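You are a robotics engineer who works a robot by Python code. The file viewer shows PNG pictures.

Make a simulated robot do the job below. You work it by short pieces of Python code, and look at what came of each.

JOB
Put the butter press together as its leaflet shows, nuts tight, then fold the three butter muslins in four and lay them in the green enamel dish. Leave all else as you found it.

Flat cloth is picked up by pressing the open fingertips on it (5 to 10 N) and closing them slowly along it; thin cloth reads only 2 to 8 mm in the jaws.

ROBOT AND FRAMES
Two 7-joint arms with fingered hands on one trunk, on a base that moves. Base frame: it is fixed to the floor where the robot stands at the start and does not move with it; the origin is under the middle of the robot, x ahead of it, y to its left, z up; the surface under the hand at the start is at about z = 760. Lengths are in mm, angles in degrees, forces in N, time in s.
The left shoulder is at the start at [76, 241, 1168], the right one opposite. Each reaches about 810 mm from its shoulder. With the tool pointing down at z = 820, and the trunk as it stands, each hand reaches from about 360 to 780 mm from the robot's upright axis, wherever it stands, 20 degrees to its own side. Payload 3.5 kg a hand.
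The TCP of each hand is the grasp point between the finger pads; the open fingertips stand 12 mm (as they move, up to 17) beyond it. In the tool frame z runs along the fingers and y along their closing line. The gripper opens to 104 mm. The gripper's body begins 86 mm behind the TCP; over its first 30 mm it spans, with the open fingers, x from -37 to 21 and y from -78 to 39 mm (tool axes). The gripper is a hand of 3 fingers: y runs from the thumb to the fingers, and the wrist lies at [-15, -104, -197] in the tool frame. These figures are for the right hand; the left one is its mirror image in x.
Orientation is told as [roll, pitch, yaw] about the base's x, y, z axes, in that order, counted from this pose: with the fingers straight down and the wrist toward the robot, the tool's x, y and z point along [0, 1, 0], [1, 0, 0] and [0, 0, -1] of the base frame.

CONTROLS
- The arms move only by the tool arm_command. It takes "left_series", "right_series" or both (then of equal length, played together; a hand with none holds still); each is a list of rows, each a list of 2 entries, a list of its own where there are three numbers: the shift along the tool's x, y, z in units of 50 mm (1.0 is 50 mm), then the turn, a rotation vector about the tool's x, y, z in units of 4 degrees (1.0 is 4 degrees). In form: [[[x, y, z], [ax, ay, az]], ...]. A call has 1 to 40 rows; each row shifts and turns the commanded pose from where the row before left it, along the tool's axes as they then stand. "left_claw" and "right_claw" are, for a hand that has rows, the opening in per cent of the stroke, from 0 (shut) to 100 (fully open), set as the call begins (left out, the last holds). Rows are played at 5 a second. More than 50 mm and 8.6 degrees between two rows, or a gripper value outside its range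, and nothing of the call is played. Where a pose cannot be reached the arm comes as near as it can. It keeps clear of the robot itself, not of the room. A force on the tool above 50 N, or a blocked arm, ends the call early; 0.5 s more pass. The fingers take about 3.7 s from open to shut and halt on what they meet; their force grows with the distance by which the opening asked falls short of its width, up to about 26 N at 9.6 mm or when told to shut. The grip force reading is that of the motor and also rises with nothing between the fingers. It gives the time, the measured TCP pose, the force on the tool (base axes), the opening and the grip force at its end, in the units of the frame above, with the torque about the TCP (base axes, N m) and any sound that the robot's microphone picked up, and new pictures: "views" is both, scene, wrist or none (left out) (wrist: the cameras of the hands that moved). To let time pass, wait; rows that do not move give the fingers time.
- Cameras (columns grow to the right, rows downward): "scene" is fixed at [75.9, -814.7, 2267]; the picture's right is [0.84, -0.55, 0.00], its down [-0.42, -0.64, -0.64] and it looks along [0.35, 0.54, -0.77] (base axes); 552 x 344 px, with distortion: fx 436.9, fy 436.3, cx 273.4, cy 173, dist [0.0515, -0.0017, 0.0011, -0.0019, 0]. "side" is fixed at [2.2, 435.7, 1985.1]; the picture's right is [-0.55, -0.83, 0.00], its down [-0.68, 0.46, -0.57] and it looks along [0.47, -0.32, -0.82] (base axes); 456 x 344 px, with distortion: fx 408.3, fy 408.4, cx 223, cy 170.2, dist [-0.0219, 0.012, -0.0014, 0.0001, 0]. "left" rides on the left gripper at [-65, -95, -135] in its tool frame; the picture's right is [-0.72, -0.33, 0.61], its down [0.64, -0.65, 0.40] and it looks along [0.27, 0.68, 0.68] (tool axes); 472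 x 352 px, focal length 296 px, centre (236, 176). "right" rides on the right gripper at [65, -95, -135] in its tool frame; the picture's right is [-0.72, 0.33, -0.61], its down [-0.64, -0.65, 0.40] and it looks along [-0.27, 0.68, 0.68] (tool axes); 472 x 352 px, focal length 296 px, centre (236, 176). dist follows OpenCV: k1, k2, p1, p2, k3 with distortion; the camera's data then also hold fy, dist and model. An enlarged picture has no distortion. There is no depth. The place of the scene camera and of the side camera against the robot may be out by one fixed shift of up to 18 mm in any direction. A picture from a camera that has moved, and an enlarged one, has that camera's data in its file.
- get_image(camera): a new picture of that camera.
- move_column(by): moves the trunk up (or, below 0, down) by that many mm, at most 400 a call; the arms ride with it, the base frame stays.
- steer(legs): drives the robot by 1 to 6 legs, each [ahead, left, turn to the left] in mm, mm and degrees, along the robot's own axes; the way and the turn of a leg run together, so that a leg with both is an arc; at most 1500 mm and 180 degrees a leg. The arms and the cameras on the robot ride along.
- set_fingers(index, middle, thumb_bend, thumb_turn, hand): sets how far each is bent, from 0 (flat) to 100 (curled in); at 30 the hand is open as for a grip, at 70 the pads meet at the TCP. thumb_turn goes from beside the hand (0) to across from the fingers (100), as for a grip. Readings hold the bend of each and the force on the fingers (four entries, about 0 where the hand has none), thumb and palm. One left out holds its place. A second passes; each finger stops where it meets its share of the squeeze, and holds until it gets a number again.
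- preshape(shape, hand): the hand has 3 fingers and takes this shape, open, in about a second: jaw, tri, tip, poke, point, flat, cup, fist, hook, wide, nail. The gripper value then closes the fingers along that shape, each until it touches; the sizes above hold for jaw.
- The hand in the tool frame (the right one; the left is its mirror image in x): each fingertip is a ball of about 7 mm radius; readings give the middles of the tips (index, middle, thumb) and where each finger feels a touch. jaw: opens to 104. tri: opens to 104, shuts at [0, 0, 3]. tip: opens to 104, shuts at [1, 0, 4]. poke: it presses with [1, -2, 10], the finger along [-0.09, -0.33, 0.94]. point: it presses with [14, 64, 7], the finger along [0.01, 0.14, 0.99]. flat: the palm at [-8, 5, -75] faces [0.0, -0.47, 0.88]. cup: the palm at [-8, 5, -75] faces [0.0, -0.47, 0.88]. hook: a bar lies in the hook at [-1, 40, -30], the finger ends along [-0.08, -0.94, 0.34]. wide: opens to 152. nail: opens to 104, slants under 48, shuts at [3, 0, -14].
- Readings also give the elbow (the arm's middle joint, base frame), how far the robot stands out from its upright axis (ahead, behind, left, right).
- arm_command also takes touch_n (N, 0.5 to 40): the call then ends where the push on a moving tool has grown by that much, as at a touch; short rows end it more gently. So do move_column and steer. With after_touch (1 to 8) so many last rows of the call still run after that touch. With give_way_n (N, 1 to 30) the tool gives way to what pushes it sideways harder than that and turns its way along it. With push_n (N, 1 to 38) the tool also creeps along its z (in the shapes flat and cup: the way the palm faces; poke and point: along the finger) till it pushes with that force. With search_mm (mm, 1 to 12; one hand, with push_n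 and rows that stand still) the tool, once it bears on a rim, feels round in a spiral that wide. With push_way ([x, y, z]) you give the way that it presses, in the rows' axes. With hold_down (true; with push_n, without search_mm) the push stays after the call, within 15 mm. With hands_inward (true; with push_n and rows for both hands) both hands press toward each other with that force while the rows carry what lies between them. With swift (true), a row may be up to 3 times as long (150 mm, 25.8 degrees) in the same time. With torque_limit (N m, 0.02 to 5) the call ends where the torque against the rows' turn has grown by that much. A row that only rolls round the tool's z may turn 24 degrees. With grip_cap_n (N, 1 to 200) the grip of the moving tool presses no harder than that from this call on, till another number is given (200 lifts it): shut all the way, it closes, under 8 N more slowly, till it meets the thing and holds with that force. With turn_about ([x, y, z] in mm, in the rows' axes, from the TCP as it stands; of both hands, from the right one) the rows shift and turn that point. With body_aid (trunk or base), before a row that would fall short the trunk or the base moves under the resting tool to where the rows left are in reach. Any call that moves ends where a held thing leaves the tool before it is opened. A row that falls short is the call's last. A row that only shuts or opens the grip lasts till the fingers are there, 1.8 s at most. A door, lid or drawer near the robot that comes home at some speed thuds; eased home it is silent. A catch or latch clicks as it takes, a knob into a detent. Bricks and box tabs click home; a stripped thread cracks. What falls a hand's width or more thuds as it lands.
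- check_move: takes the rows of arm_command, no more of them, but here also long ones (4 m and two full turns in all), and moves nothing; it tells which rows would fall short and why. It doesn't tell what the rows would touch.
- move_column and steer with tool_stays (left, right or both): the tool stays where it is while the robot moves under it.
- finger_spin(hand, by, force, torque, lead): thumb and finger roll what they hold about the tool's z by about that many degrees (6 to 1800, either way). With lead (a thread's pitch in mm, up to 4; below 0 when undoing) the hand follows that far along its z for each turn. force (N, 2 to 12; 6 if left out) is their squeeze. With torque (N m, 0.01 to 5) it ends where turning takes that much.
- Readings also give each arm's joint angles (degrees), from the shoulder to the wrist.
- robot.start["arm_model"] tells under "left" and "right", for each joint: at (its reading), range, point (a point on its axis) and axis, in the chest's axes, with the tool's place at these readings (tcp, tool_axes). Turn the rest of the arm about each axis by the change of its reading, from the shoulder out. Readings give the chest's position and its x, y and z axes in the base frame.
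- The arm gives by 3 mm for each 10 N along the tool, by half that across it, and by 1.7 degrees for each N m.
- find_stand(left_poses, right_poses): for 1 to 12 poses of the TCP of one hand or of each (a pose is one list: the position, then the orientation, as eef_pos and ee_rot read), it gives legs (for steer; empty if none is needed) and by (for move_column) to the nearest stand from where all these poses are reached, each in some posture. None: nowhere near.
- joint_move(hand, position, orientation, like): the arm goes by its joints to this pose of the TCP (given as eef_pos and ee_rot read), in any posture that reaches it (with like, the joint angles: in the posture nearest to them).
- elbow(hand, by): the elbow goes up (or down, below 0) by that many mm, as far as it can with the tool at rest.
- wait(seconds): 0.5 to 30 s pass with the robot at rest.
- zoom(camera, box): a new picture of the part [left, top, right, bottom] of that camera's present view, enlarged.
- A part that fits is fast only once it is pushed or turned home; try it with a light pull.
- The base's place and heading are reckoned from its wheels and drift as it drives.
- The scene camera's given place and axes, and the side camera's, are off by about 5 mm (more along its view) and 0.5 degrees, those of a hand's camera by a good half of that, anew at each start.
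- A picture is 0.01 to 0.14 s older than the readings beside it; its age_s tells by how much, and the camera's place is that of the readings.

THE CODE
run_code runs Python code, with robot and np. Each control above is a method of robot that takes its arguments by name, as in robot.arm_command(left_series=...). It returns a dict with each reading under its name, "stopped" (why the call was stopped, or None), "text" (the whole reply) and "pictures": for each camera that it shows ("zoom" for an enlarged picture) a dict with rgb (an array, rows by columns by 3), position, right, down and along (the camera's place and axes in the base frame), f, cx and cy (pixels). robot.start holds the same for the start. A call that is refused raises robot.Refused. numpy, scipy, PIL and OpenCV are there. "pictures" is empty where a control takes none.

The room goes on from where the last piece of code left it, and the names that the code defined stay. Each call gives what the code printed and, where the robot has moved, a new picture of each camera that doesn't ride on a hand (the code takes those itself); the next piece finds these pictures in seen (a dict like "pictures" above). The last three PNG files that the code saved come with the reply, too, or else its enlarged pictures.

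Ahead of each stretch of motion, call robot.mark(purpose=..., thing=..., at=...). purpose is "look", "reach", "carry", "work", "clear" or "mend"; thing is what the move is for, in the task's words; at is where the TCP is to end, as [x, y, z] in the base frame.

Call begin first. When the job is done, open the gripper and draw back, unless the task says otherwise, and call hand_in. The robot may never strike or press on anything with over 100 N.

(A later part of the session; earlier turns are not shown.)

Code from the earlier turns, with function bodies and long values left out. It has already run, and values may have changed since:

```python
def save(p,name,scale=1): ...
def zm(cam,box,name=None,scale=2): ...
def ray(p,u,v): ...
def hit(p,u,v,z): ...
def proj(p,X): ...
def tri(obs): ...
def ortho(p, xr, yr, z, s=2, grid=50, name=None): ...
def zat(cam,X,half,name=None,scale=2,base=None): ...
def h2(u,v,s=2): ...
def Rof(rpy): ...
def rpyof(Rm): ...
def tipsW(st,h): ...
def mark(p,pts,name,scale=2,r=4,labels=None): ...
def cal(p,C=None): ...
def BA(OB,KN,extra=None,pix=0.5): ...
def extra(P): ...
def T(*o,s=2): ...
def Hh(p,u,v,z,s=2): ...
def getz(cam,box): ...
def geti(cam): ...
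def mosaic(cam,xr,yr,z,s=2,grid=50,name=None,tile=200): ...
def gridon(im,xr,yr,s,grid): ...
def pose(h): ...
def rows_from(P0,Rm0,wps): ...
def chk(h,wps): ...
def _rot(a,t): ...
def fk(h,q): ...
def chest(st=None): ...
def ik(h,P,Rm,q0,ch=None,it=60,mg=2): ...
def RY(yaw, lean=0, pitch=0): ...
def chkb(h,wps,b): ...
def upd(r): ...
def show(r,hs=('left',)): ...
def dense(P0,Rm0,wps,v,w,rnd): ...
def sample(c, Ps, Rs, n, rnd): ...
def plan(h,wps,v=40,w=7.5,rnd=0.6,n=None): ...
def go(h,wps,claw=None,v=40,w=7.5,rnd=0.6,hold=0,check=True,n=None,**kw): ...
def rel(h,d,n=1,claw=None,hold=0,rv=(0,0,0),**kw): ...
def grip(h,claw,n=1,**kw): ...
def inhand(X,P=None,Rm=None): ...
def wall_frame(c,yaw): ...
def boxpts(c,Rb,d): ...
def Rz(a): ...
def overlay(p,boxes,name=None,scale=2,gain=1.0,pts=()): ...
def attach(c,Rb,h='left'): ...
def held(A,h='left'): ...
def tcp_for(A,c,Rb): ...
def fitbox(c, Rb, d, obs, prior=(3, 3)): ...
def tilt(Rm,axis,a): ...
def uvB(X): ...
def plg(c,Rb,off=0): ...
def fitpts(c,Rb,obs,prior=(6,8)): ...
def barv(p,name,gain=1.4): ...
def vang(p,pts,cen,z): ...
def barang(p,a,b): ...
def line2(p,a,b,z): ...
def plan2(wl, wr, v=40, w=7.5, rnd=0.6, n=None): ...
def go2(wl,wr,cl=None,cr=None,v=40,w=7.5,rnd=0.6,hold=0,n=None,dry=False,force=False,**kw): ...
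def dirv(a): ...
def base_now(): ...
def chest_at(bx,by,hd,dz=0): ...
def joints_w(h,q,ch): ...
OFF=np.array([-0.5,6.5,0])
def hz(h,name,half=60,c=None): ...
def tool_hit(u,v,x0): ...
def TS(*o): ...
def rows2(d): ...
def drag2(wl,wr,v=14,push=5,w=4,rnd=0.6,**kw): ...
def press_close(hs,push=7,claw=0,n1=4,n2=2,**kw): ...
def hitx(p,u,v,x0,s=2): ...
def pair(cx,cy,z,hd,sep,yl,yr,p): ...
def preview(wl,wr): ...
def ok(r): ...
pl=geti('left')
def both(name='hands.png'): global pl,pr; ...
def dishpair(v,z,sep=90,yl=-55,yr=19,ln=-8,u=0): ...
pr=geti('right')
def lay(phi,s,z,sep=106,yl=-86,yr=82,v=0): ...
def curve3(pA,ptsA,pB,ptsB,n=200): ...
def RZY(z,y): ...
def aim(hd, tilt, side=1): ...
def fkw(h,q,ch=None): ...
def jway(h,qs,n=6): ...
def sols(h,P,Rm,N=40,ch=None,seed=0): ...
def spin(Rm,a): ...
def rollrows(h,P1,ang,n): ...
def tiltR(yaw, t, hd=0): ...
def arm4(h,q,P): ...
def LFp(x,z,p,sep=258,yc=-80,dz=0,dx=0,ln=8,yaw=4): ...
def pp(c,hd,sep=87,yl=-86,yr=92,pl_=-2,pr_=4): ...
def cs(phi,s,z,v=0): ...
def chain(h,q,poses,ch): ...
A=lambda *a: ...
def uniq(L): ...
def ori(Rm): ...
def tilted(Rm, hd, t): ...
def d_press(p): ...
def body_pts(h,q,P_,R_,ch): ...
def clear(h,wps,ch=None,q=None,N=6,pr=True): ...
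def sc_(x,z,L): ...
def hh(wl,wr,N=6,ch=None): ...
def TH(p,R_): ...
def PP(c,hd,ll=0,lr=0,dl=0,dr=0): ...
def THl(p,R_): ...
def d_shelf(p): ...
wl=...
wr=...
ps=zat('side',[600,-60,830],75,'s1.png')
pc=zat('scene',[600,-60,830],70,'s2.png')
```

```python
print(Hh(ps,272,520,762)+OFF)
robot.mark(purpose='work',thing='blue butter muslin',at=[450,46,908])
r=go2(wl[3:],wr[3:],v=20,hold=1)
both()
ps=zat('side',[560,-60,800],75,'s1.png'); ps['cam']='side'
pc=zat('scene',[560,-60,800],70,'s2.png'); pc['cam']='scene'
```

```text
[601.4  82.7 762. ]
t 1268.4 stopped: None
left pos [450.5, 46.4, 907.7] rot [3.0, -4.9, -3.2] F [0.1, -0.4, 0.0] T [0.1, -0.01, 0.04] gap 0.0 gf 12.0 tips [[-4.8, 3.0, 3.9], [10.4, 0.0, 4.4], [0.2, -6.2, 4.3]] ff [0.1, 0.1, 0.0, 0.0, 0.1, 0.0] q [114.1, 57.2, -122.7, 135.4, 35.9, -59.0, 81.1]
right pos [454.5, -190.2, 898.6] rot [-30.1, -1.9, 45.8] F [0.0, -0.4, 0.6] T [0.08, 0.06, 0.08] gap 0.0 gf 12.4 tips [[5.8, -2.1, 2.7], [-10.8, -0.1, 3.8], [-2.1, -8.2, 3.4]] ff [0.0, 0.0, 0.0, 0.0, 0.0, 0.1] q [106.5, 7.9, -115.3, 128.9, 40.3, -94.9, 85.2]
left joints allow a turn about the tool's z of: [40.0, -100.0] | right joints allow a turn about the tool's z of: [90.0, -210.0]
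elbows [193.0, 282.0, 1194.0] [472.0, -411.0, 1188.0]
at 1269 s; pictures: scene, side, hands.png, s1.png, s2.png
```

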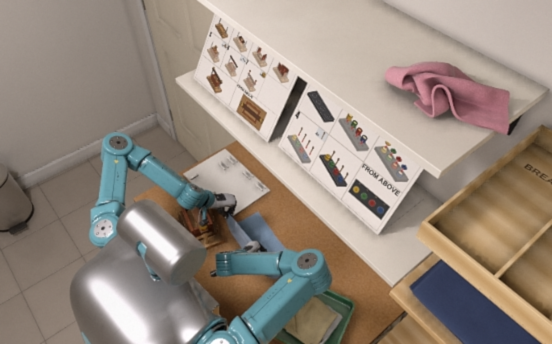

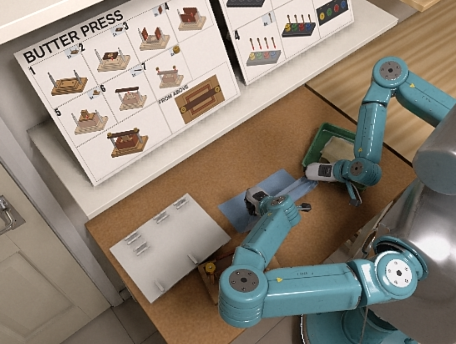

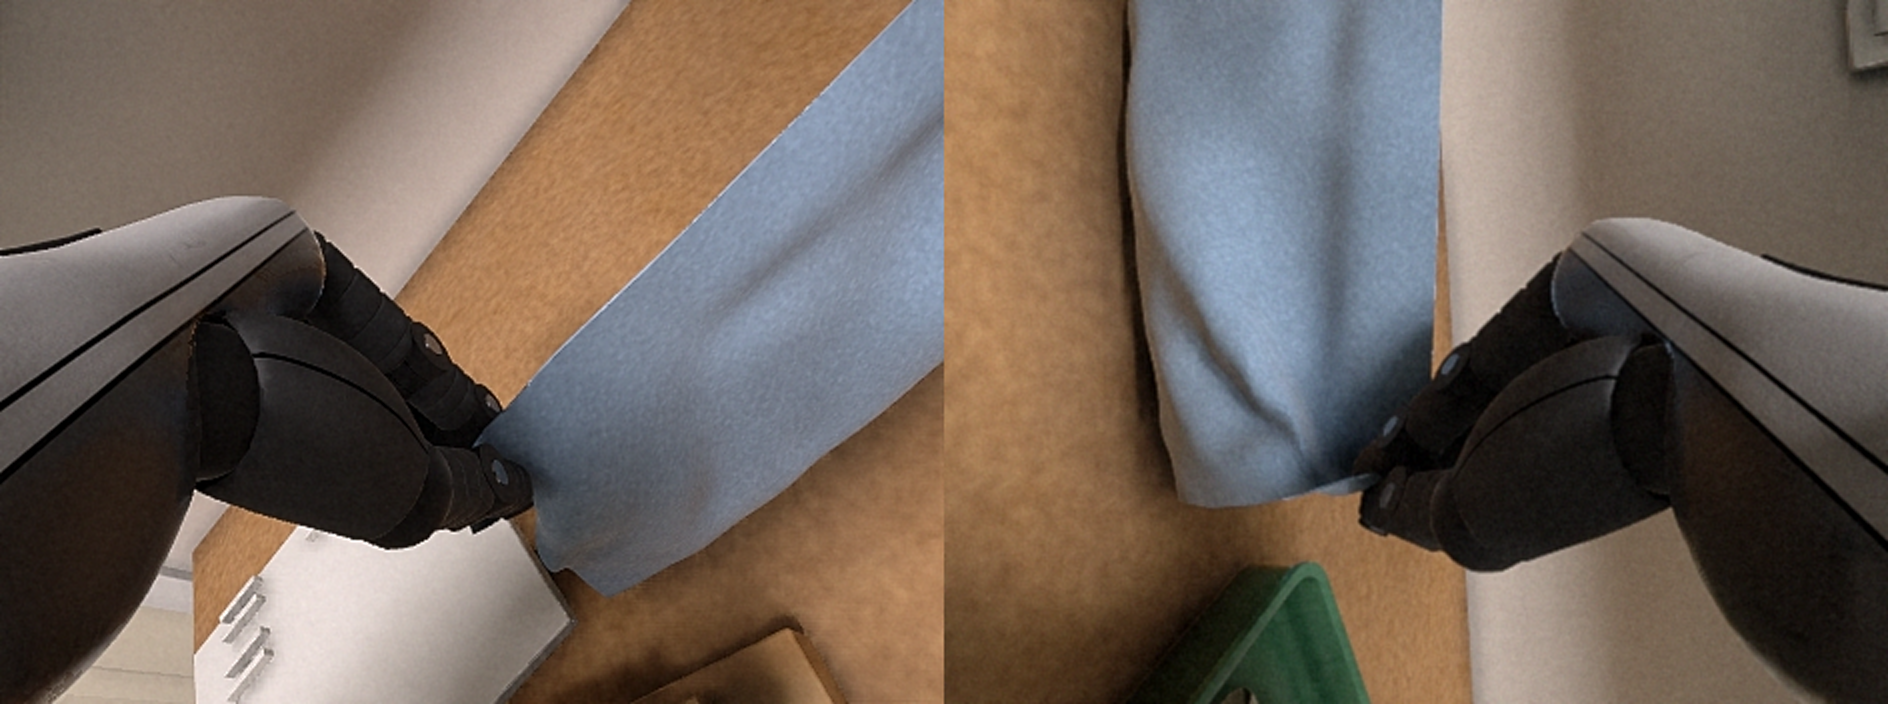

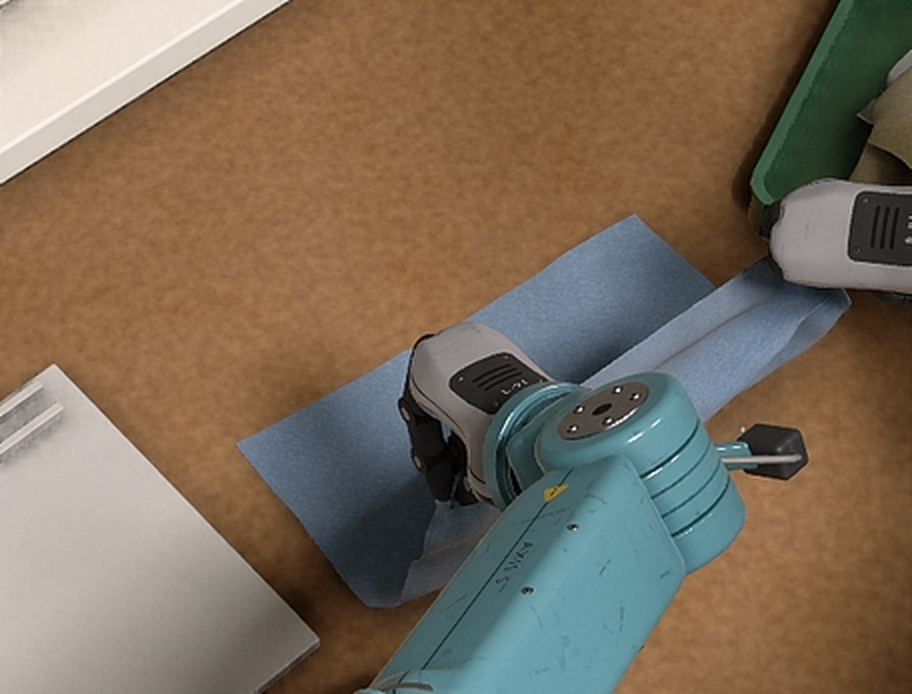

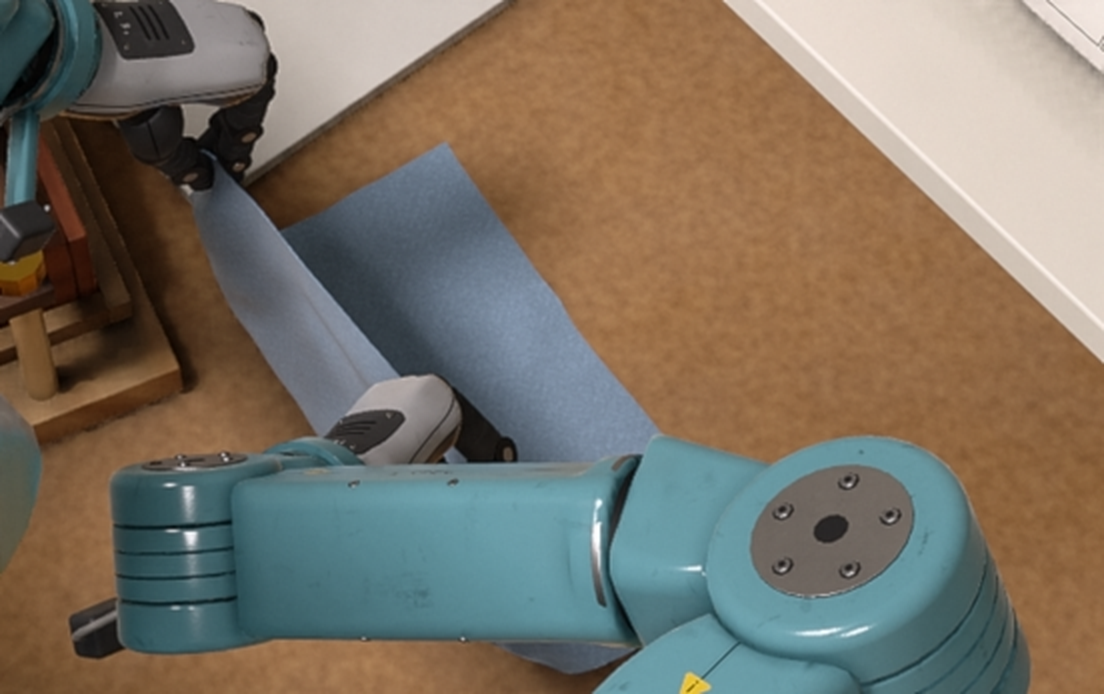

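```python
BL=Hh(ps,236,443,762); BR=Hh(ps,634,214,762)
print('side',BL,BR,np.linalg.norm(BL-BR),'edges',Hh(ps,300,520,762),Hh(ps,368,606,763),Hh(ps,716,287,762), 'hem',Hh(ps,410,350,762),Hh(ps,520,285,762))
print('scene',Hh(pc,446,142,762),Hh(pc,283,230,762),Hh(pc,560,300,762),Hh(pc,655,433,762))
print('tri',TS((ps,236,443),(pc,446,142)))
print('Lcam belly',Hh(pl,608,597,765),Hh(pl,700,552,768),Hh(pl,820,462,768),Hh(pl,940,365,768))
print('Rcam belly',Hh(pr,1181-944,501,768),Hh(pr,1160-944,420,768),Hh(pr,1130-944,200,768),Hh(pr,1128-944,10,768))
print('tray corner', Hh(pl,574,622,770), Hh(ps,318,640,770))
hz('left','hl.png',50); hz('right','hr.png',50)
```

```text
side [600.3  75.8 762. ] [ 599.6 -208.8  762. ] 284.5935517366971 edges [539.8  73.  762. ] [475.8  71.9 763. ] [ 531.8 -216.3  762. ] hem [596.1 -41.5 762. ] [ 596.8 -121.4  762. ]
scene [600.2  75.8 762. ] [501.6  75.7 762. ] [597.  -37.1 762. ] [ 594.  -126.2  762. ]
tri (array([599.7,  82.3, 762. ]), array([0.1, 0.1]))
Lcam belly [466.4  93.5 765. ] [455.4  43.5 768. ] [454.4 -19.  768. ] [455.6 -75.8 768. ]
Rcam belly [ 496.8 -211.2  768. ] [ 483.6 -174.7  768. ] [463.9 -81.7 768. ] [458.8   1.3 768. ]
tray corner [464.8 113.  770. ] [471.5 107.6 770. ]
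at 1269 s; pictures: hl.png, hr.png
```

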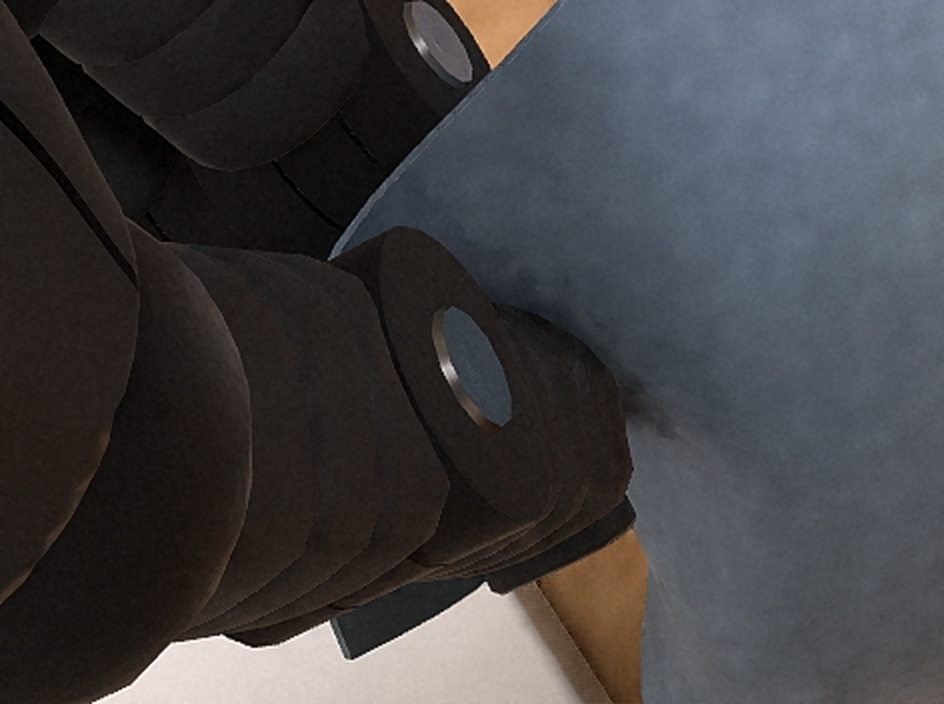

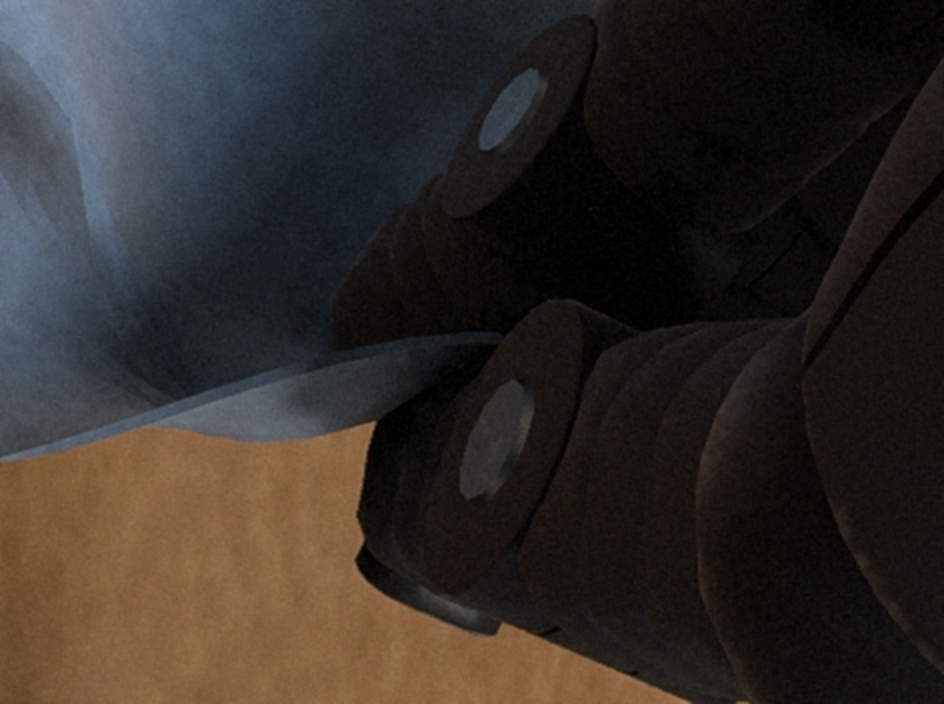

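```python
wl=[(A(494,52,888),RY(0,-3,-5)),(A(543,57,838),RY(2,-3,-15)),(A(564,60,798),RY(2,-3,-20))]
wr=[(A(492,-190,876),RY(45,22,0)),(A(532,-190,830),RY(45,14,-3)),(A(551,-189,795),RY(45,8,-5))]
clear('left',wl); clear('right',wr); print(hh(wl,wr))
go2(wl,wr,v=18,dry=True)
```

```text
left {'err': (0.1, [546.0, 58.0, 831.0]), 'shelf': (93, 'wrist', [527.0, 55.0, 855.0]), 'press': (45, 'thumb', [458.0, 47.0, 904.0]), 'low': (68, 'knuckle', [564.0, 60.0, 798.0])} [ 101.   27. -121.   77.   82.  -50.   46.]
right {'err': (0.1, [535.0, -190.0, 824.0]), 'shelf': (44, 'elbow', [461.0, -190.0, 895.0]), 'press': (177, 'knuckle', [461.0, -190.0, 895.0]), 'low': (76, 'knuckle', [551.0, -189.0, 795.0])} [  96.   22. -117.  102.   43.  -53.   69.]
hand-hand (104, 'cam', 'wrist', 0, np.float64(0.17))
None
ok 12 rows
at 1269 s; pictures: scene, side
```

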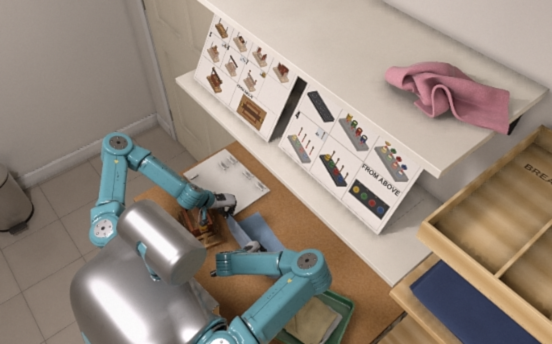

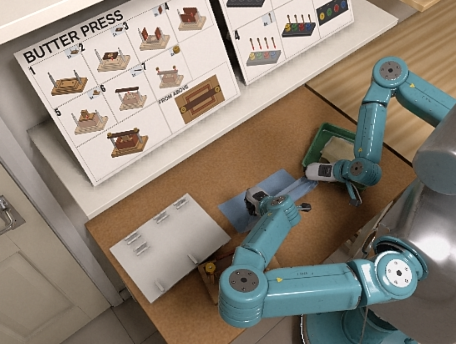

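```python
robot.mark(purpose='work',thing='blue butter muslin',at=[564,60,798])
r=go2(wl,wr,v=18,hold=1)
both()
ps=zat('side',[540,-60,780],70,'s1.png'); ps['cam']='side'
pc=zat('scene',[540,-60,780],65,'s2.png'); pc['cam']='scene'
```

```text
t 1271.4 stopped: None
left pos [563.2, 59.7, 797.4] rot [3.1, 19.9, 3.1] F [0.0, -1.8, -0.6] T [0.09, 0.0, 0.01] gap 0.0 gf 12.4 tips [[-4.8, 3.0, 3.9], [10.4, 0.0, 4.4], [0.4, -7.1, 3.0]] ff [0.0, 0.0, 0.0, 0.0, 0.0, 0.0] q [100.1, 27.3, -120.3, 77.8, 81.3, -50.1, 46.6]
right pos [551.5, -188.8, 794.6] rot [-8.0, 4.8, 44.3] F [0.3, 1.2, 0.4] T [0.02, 0.02, 0.06] gap 0.0 gf 12.1 tips [[5.8, -2.1, 2.7], [-10.8, -0.1, 3.8], [-2.1, -8.2, 3.4]] ff [0.1, 0.0, 0.0, 0.0, 0.1, 0.0] q [96.4, 22.2, -117.9, 102.0, 42.7, -52.6, 69.1]
left joints allow a turn about the tool's z of: [60.0, -80.0] | right joints allow a turn about the tool's z of: [110.0, -30.0]
elbows [316.0, 182.0, 1151.0] [475.0, -487.0, 1133.0]
at 1271 s; pictures: scene, side, hands.png, s1.png, s2.png
```

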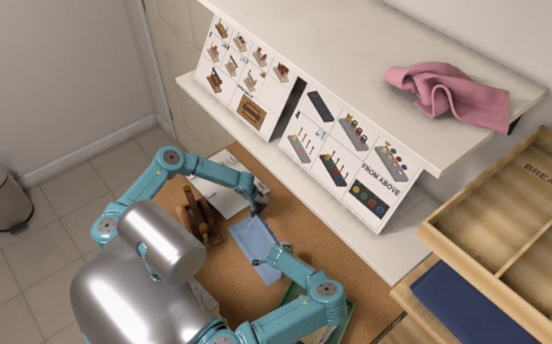

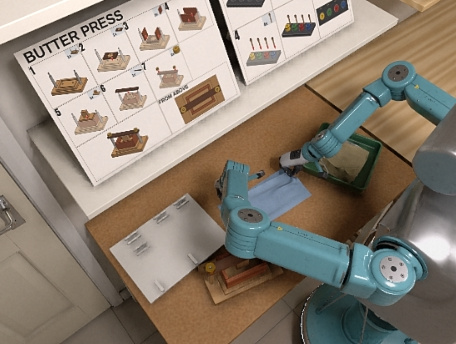

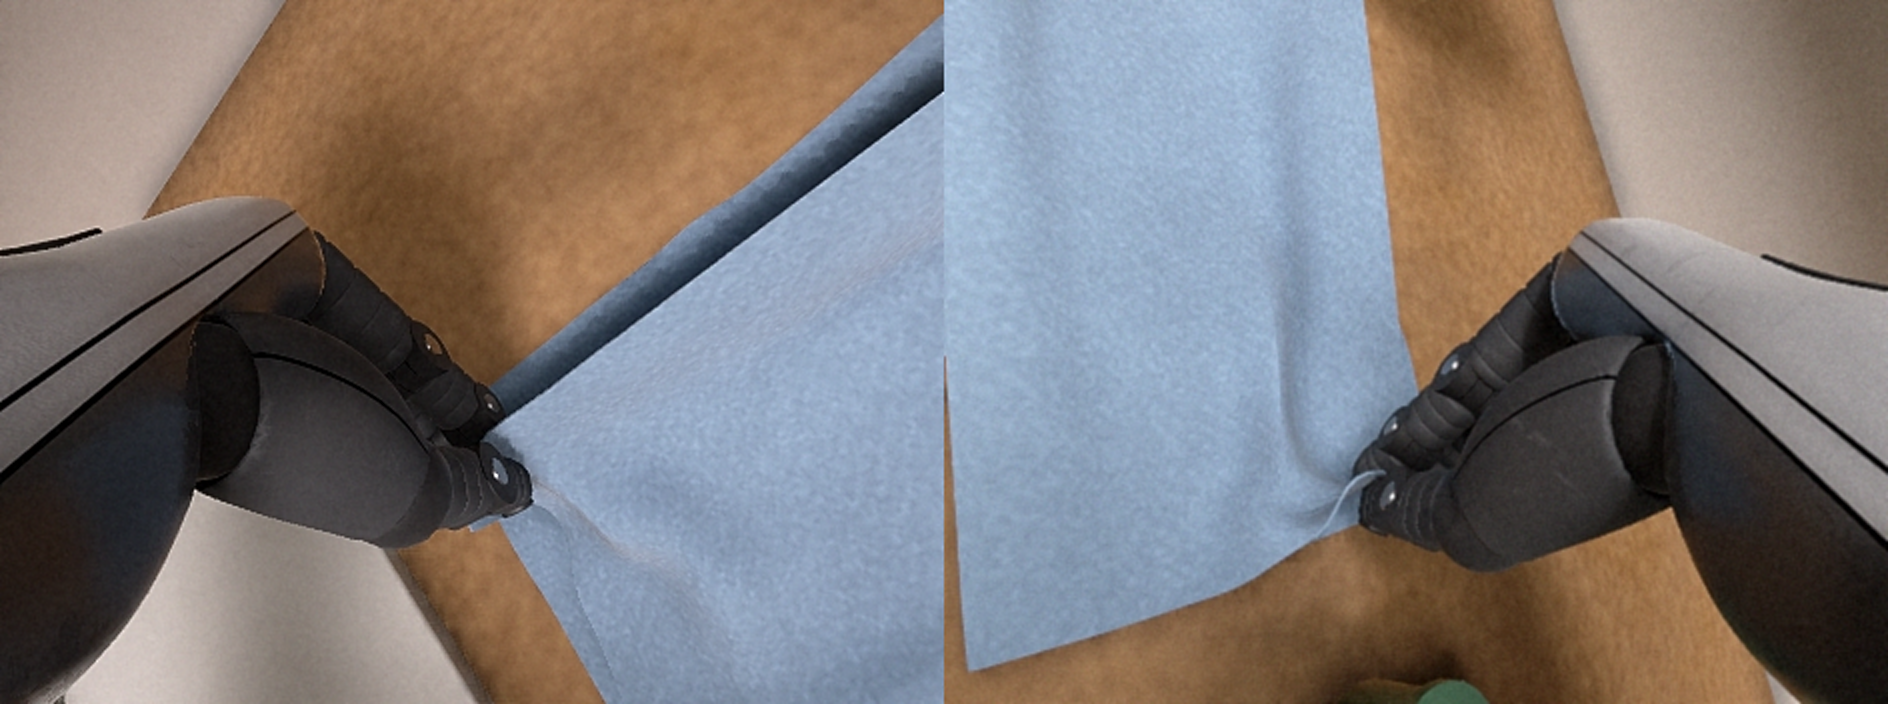

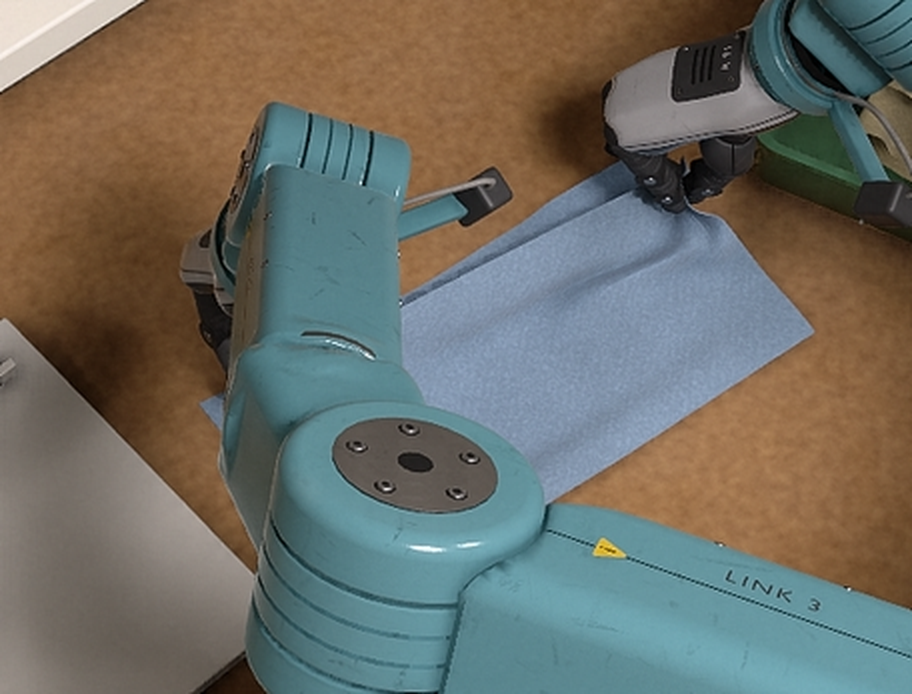

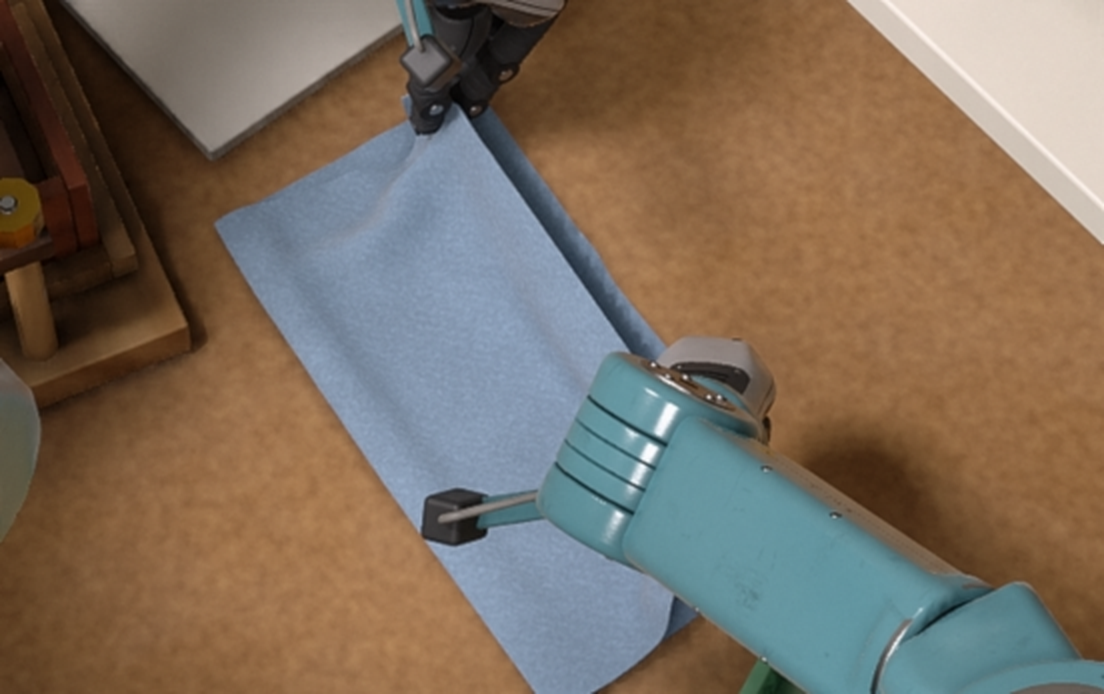

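```python
print('fold R', TS((ps,815,333),(pr,968-944,670)), 'fold L',Hh(pc,215,222,772)+OFF, Hh(pc,420,530,772)+OFF, Hh(pc,535,690,772)+OFF, Hh(ps,552,501,772)+OFF)
curve3(pl,[(510,416),(600,350),(700,274),(820,183),(940,94)],pc,[(455,103),(520,200),(580,290),(630,352),(660,400)])
curve3(pl,[(700,274),(820,183),(940,94)],ps,[(300,360),(402,305),(520,247),(634,190)])
curve3(pr,[(1366-944,2),(1380-944,150),(1395-944,300)],ps,[(300,360),(402,305),(520,247),(634,190)])
print('B hem',Hh(pl,497,385,762),Hh(pl,700,220,762),Hh(pl,940,17,762),'BL',Hh(ps,200,402,762)+OFF)
print('side edges L: B',Hh(pl,507,537,762),Hh(pl,605,700,762))
```

```text
fold R (array([ 452.6, -212.4,  765.4]), array([0.9, 0.9])) fold L [452.8  76.6 772. ] [ 449.3 -111.6  772. ] [ 450.7 -203.1  772. ] [447.5 -32.5 772. ]
(510, 416) -> [455. 103.] [555.8  26.6 848.3] 0.7
(600, 350) -> [455. 103.] [538.7  -4.1 900.6] 0.4
(700, 274) -> [531. 216.] [568.4 -17.3 800.6] 0.0
(820, 183) -> [478. 138.] [537.8 -25.2 900.9] 0.0
(940, 94) -> [473. 130.] [533.5 -28.5 914.6] 0.0
(700, 274) -> [399. 306.] [562.7 -16.8 819.3] 0.0
(820, 183) -> [443. 285.] [564.7 -46.8 811. ] 0.1
(940, 94) -> [486. 264.] [565.6 -75.  805.2] 0.2
(422, 2) -> [398. 307.] [571.  -22.6 802.1] 0.1
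(436, 150) -> [486. 264.] [569.8 -79.2 796.5] 0.0
(451, 300) -> [567. 224.] [ 568.5 -132.8  791.6] 0.0
B hem [594.3  57.9 762. ] [593.8 -28.9 762. ] [ 595.2 -107.   762. ] BL [600.2  82.1 762. ]
side edges L: B [548.7  84.7 762. ] [492.3  83.1 762. ]
at 1271 s; pictures: none, as the robot has not moved
```

```python
robot.mark(purpose='work',thing='blue butter muslin',at=[565,61,783])
r=go2([(A(565,61,783),RY(2,-3,-18))],[(A(553,-189,780),RY(45,6,-4))],v=10,hold=0)
robot.mark(purpose='clear',thing='blue butter muslin',at=[574,62,828])
Z0=[[0,0,0],[0,0,0]]
r=robot.arm_command(left_series=[Z0]*5,right_series=[Z0]*5,left_claw=36,right_claw=36); upd(r); show(r)
both('h0.png')
```

```text
t 1272.6 stopped: None
left pos [564.4, 61.1, 782.9] rot [3.3, 18.4, 3.2] F [0.4, -2.6, -0.7] T [0.12, 0.04, 0.04] gap 0.0 gf 11.7 tips [[-4.8, 3.0, 3.9], [10.4, 0.0, 4.4], [-0.4, -6.3, 2.9]] ff [0.1, 0.0, 0.0, 0.1, 0.0, 0.0] q [98.5, 27.1, -120.9, 77.6, 77.9, -47.9, 49.0]
right pos [552.6, -189.2, 780.2] rot [-6.1, 4.1, 44.6] F [0.4, 1.5, 1.2] T [0.08, 0.07, 0.06] gap 0.0 gf 11.9 tips [[5.8, -2.1, 2.7], [-10.8, -0.1, 3.8], [-2.1, -8.2, 3.4]] ff [0.0, 0.0, 0.0, 0.0, 0.0, 0.0] q [94.0, 23.2, -117.7, 100.4, 40.6, -49.6, 69.3]
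left joints allow a turn about the tool's z of: [60.0, -80.0] | right joints allow a turn about the tool's z of: [120.0, -30.0]
elbows [316.0, 182.0, 1143.0] [473.0, -492.0, 1121.0]
t 1274.6 stopped: None
left pos [564.5, 61.6, 783.1] rot [3.3, 18.5, 3.2] F [0.2, -1.2, -0.2] T [0.2, 0.02, 0.04] gap 35.6 gf 0.0 tips [[-5.8, 25.5, 4.0], [11.2, 26.2, 3.6], [0.1, -26.6, 3.5]] ff [0.0, 0.0, 0.0, 0.1, 0.0, 0.1] q [98.6, 27.2, -120.9, 77.5, 78.0, -48.0, 48.8]
left_mean force: [0.25, -1.26, -0.25] | right_mean force: [0.0, 0.28, 0.38] | left joints allow a turn about the tool's z of: [60.0, -80.0] | right joints allow a turn about the tool's z of: [120.0, -30.0]
at 1275 s; pictures: scene, side, h0.png
```

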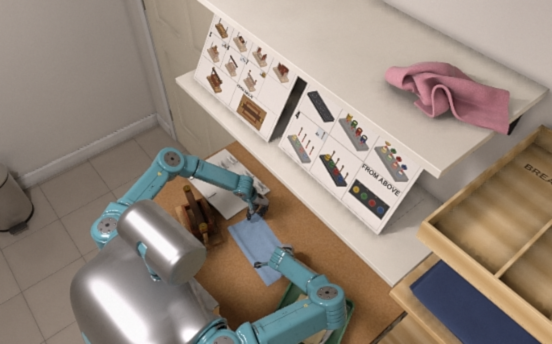

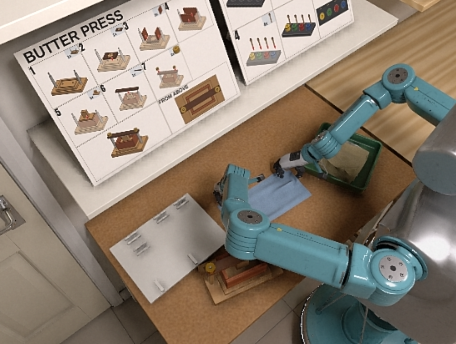

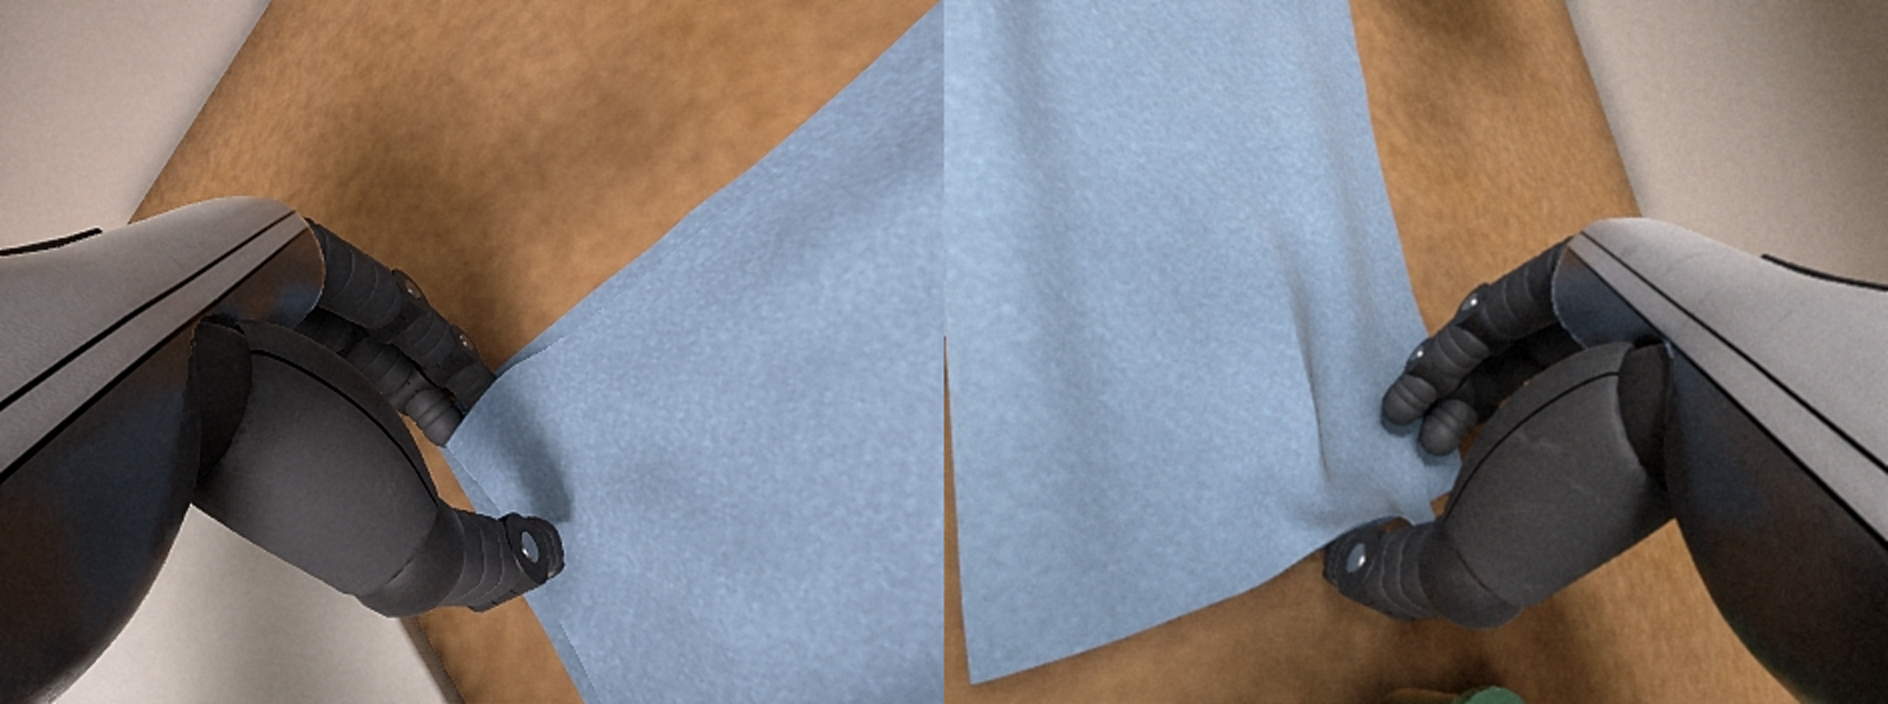

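```python
wl=[(A(580,63,794),RY(2,-3,-16)),(A(574,52,830),RY(-12,-2,-10)),(A(512,-5,842),RY(-55,0,-3)),(A(461,-63,815),RY(-90,0,0))]
wr=[(A(553,-190,797),RY(45,5,-3)),(A(558,-180,828),RY(52,4,-2)),(A(578,-122,838),RY(72,2,0)),(A(591,-63,812),RY(90,0,0))]
clear('left',wl); clear('right',wr); print(hh(wl,wr))
go2(wl,wr,v=26,dry=True)
```

```text
left {'err': (0.2, [579.0, 61.0, 800.0]), 'shelf': (105, 'wrist', [574.0, 52.0, 830.0]), 'press': (29, 'cam', [461.0, -63.0, 815.0]), 'low': (57, 'knuckle', [567.0, 62.0, 785.0])} [  90.   37. -106.   95.  114.  -46.  -61.]
right {'err': (0.1, [554.0, -188.0, 802.0]), 'shelf': (49, 'elbow', [578.0, -122.0, 838.0]), 'press': (172, 'finger', [591.0, -63.0, 812.0]), 'low': (64, 'knuckle', [553.0, -189.0, 783.0])} [  88.    4. -103.   53.  113.  -41.  -41.]
hand-hand (29, 'knuckle', 'knuckle', 3, np.float64(0.17))
None
ok 16 rows
at 1275 s; pictures: scene, side
```

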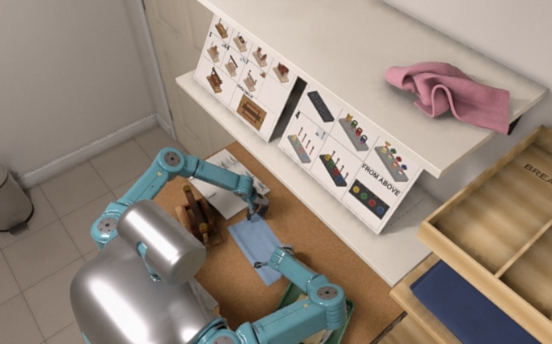

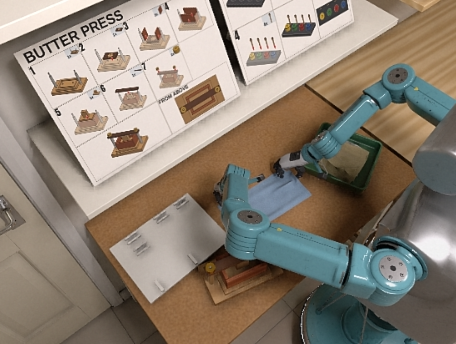

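```python
for yw,ln in [(-90,0),(-95,0),(-98,0),(-94,4),(-94,-4),(-98,-3)]:
    R_=RY(yw,ln,0); P_=A(461,-63,768)
    print(yw,ln,'cam',P_+R_@A(-65,-95,-135),'wrist',P_+R_@A(15,-104,-197))
    clear('left',wl[:3]+[(A(461,-63,815),R_),(P_,R_)])
import dis
print(PP(A(520,-63,770),0))
```

```text
-90 0 cam [396.  32. 903.] wrist [476.  41. 965.]
left {'err': (0.2, [579.0, 61.0, 800.0]), 'shelf': (105, 'wrist', [574.0, 52.0, 830.0]), 'press': (4, 'cam', [461.0, -63.0, 768.0]), 'low': (52, 'knuckle', [461.0, -63.0, 768.0])} [  85.   34. -106.   89.  114.  -43.  -65.]
-95 0 cam [404.5  37.3 903. ] wrist [485.   39.3 965. ]
left {'err': (0.2, [579.0, 61.0, 800.0]), 'shelf': (105, 'wrist', [574.0, 52.0, 830.0]), 'press': (12, 'cam', [461.0, -63.0, 768.0]), 'low': (52, 'knuckle', [461.0, -63.0, 768.0])} [  84.   33. -105.   87.  116.  -47.  -71.]
-98 0 cam [409.9  40.1 903. ] wrist [490.3  37.9 965. ]
left {'err': (0.2, [579.0, 61.0, 800.0]), 'shelf': (105, 'wrist', [574.0, 52.0, 830.0]), 'press': (17, 'cam', [461.0, -63.0, 768.0]), 'low': (52, 'knuckle', [461.0, -63.0, 768.0])} [  84.   32. -105.   85.  117.  -49.  -75.]
-94 4 cam [412.3  35.6 907.2] wrist [496.9  38.7 963.5]
left {'err': (0.2, [579.0, 61.0, 800.0]), 'shelf': (105, 'wrist', [574.0, 52.0, 830.0]), 'press': (20, 'cam', [461.0, -63.0, 768.0]), 'low': (52, 'knuckle', [461.0, -63.0, 768.0])} [  84.   31. -105.   83.  118.  -51.  -71.]
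-94 -4 cam [393.5  36.9 898.1] wrist [469.5  40.7 965.6]
left {'err': (0.2, [579.0, 61.0, 800.0]), 'shelf': (105, 'wrist', [574.0, 52.0, 830.0]), 'press': (1, 'cam', [461.0, -63.0, 768.0]), 'low': (52, 'knuckle', [461.0, -63.0, 768.0])} [  84.   35. -106.   91.  112.  -42.  -69.]
-98 -3 cam [402.9  41.1 899.4] wrist [480.1  39.3 965.5]
left {'err': (0.2, [579.0, 61.0, 800.0]), 'shelf': (105, 'wrist', [574.0, 52.0, 830.0]), 'press': (10, 'cam', [461.0, -63.0, 768.0]), 'low': (52, 'knuckle', [461.0, -63.0, 768.0])} [  84.   34. -105.   88.  115.  -46.  -75.]
((array([475.5, -63. , 770. ]), array([[ 1. ,  0. , -0. ],
       [ 0. , -1. ,  0.1],
       [ 0. , -0.1, -1. ]])), (array([564.5, -63. , 770. ]), array([[-1. , -0. , -0. ],
       [-0. ,  1. ,  0.1],
       [ 0. ,  0.1, -1. ]])))
at 1275 s; pictures: none, as the robot has not moved
```

```python
RL=RY(-96,3,0); RR=RY(90,0,0)
wl=[(A(580,63,794),RY(2,-3,-16)),(A(570,54,830),RY(-12,-2,-10)),(A(498,0,845),RY(-58,0,-3)),(A(461,-63,815),RL)]
wr=[(A(553,-190,797),RY(45,5,-3)),(A(560,-182,828),RY(52,4,-2)),(A(586,-130,838),RY(72,2,0)),(A(591,-63,812),RR)]
clear('left',wl); clear('right',wr); hh(wl,wr)
robot.mark(purpose='reach',thing='blue butter muslin',at=[461,-63,815])
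r=go2(wl,wr,cl=46,cr=46,v=26,hold=1)
both()
ps=zat('side',[530,-60,770],70,'s1.png'); ps['cam']='side'
pc=zat('scene',[530,-60,770],65,'s2.png'); pc['cam']='scene'
```

```text
left {'err': (0.2, [578.0, 62.0, 800.0]), 'shelf': (106, 'wrist', [570.0, 54.0, 830.0]), 'press': (41, 'cam', [461.0, -63.0, 815.0]), 'low': (57, 'knuckle', [567.0, 62.0, 785.0])} [  90.   33. -104.   89.  120.  -53.  -68.]
right {'err': (0.1, [554.0, -189.0, 802.0]), 'shelf': (50, 'elbow', [586.0, -130.0, 838.0]), 'press': (172, 'finger', [591.0, -63.0, 812.0]), 'low': (64, 'knuckle', [553.0, -189.0, 783.0])} [  88.    4. -103.   53.  113.  -41.  -41.]
hand-hand (47, 'hand', 'hand', 3, np.float64(0.67))
t 1278.5 stopped: None
left pos [461.7, -63.0, 814.7] rot [-2.7, 0.0, -96.3] F [-0.1, 0.0, -0.2] T [0.02, -0.01, 0.0] gap 46.3 gf 0.0 tips [[-5.7, 30.7, 3.6], [10.8, 31.2, 4.8], [-0.6, -32.2, 3.2]] ff [0.0, 0.0, 0.0, 0.0, 0.0, 0.0] q [88.7, 33.3, -103.4, 88.5, 118.8, -53.7, -68.5]
right pos [590.2, -62.7, 812.4] rot [0.1, -0.3, 90.2] F [-0.8, -0.2, 0.1] T [0.01, -0.13, -0.04] gap 47.5 gf 0.0 tips [[5.8, 30.8, 4.1], [-11.1, 31.2, 3.6], [-0.2, -31.8, 2.8]] ff [0.1, 0.1, 0.0, 0.0, 0.0, 0.1] q [87.6, 4.2, -102.8, 53.2, 113.7, -40.8, -41.5]
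left joints allow a turn about the tool's z of: [80.0, -30.0] | right joints allow a turn about the tool's z of: [10.0, -20.0]
elbows [293.0, 203.0, 1107.0] [461.0, -391.0, 1095.0]
at 1278 s; pictures: scene, side, hands.png, s1.png, s2.png
```

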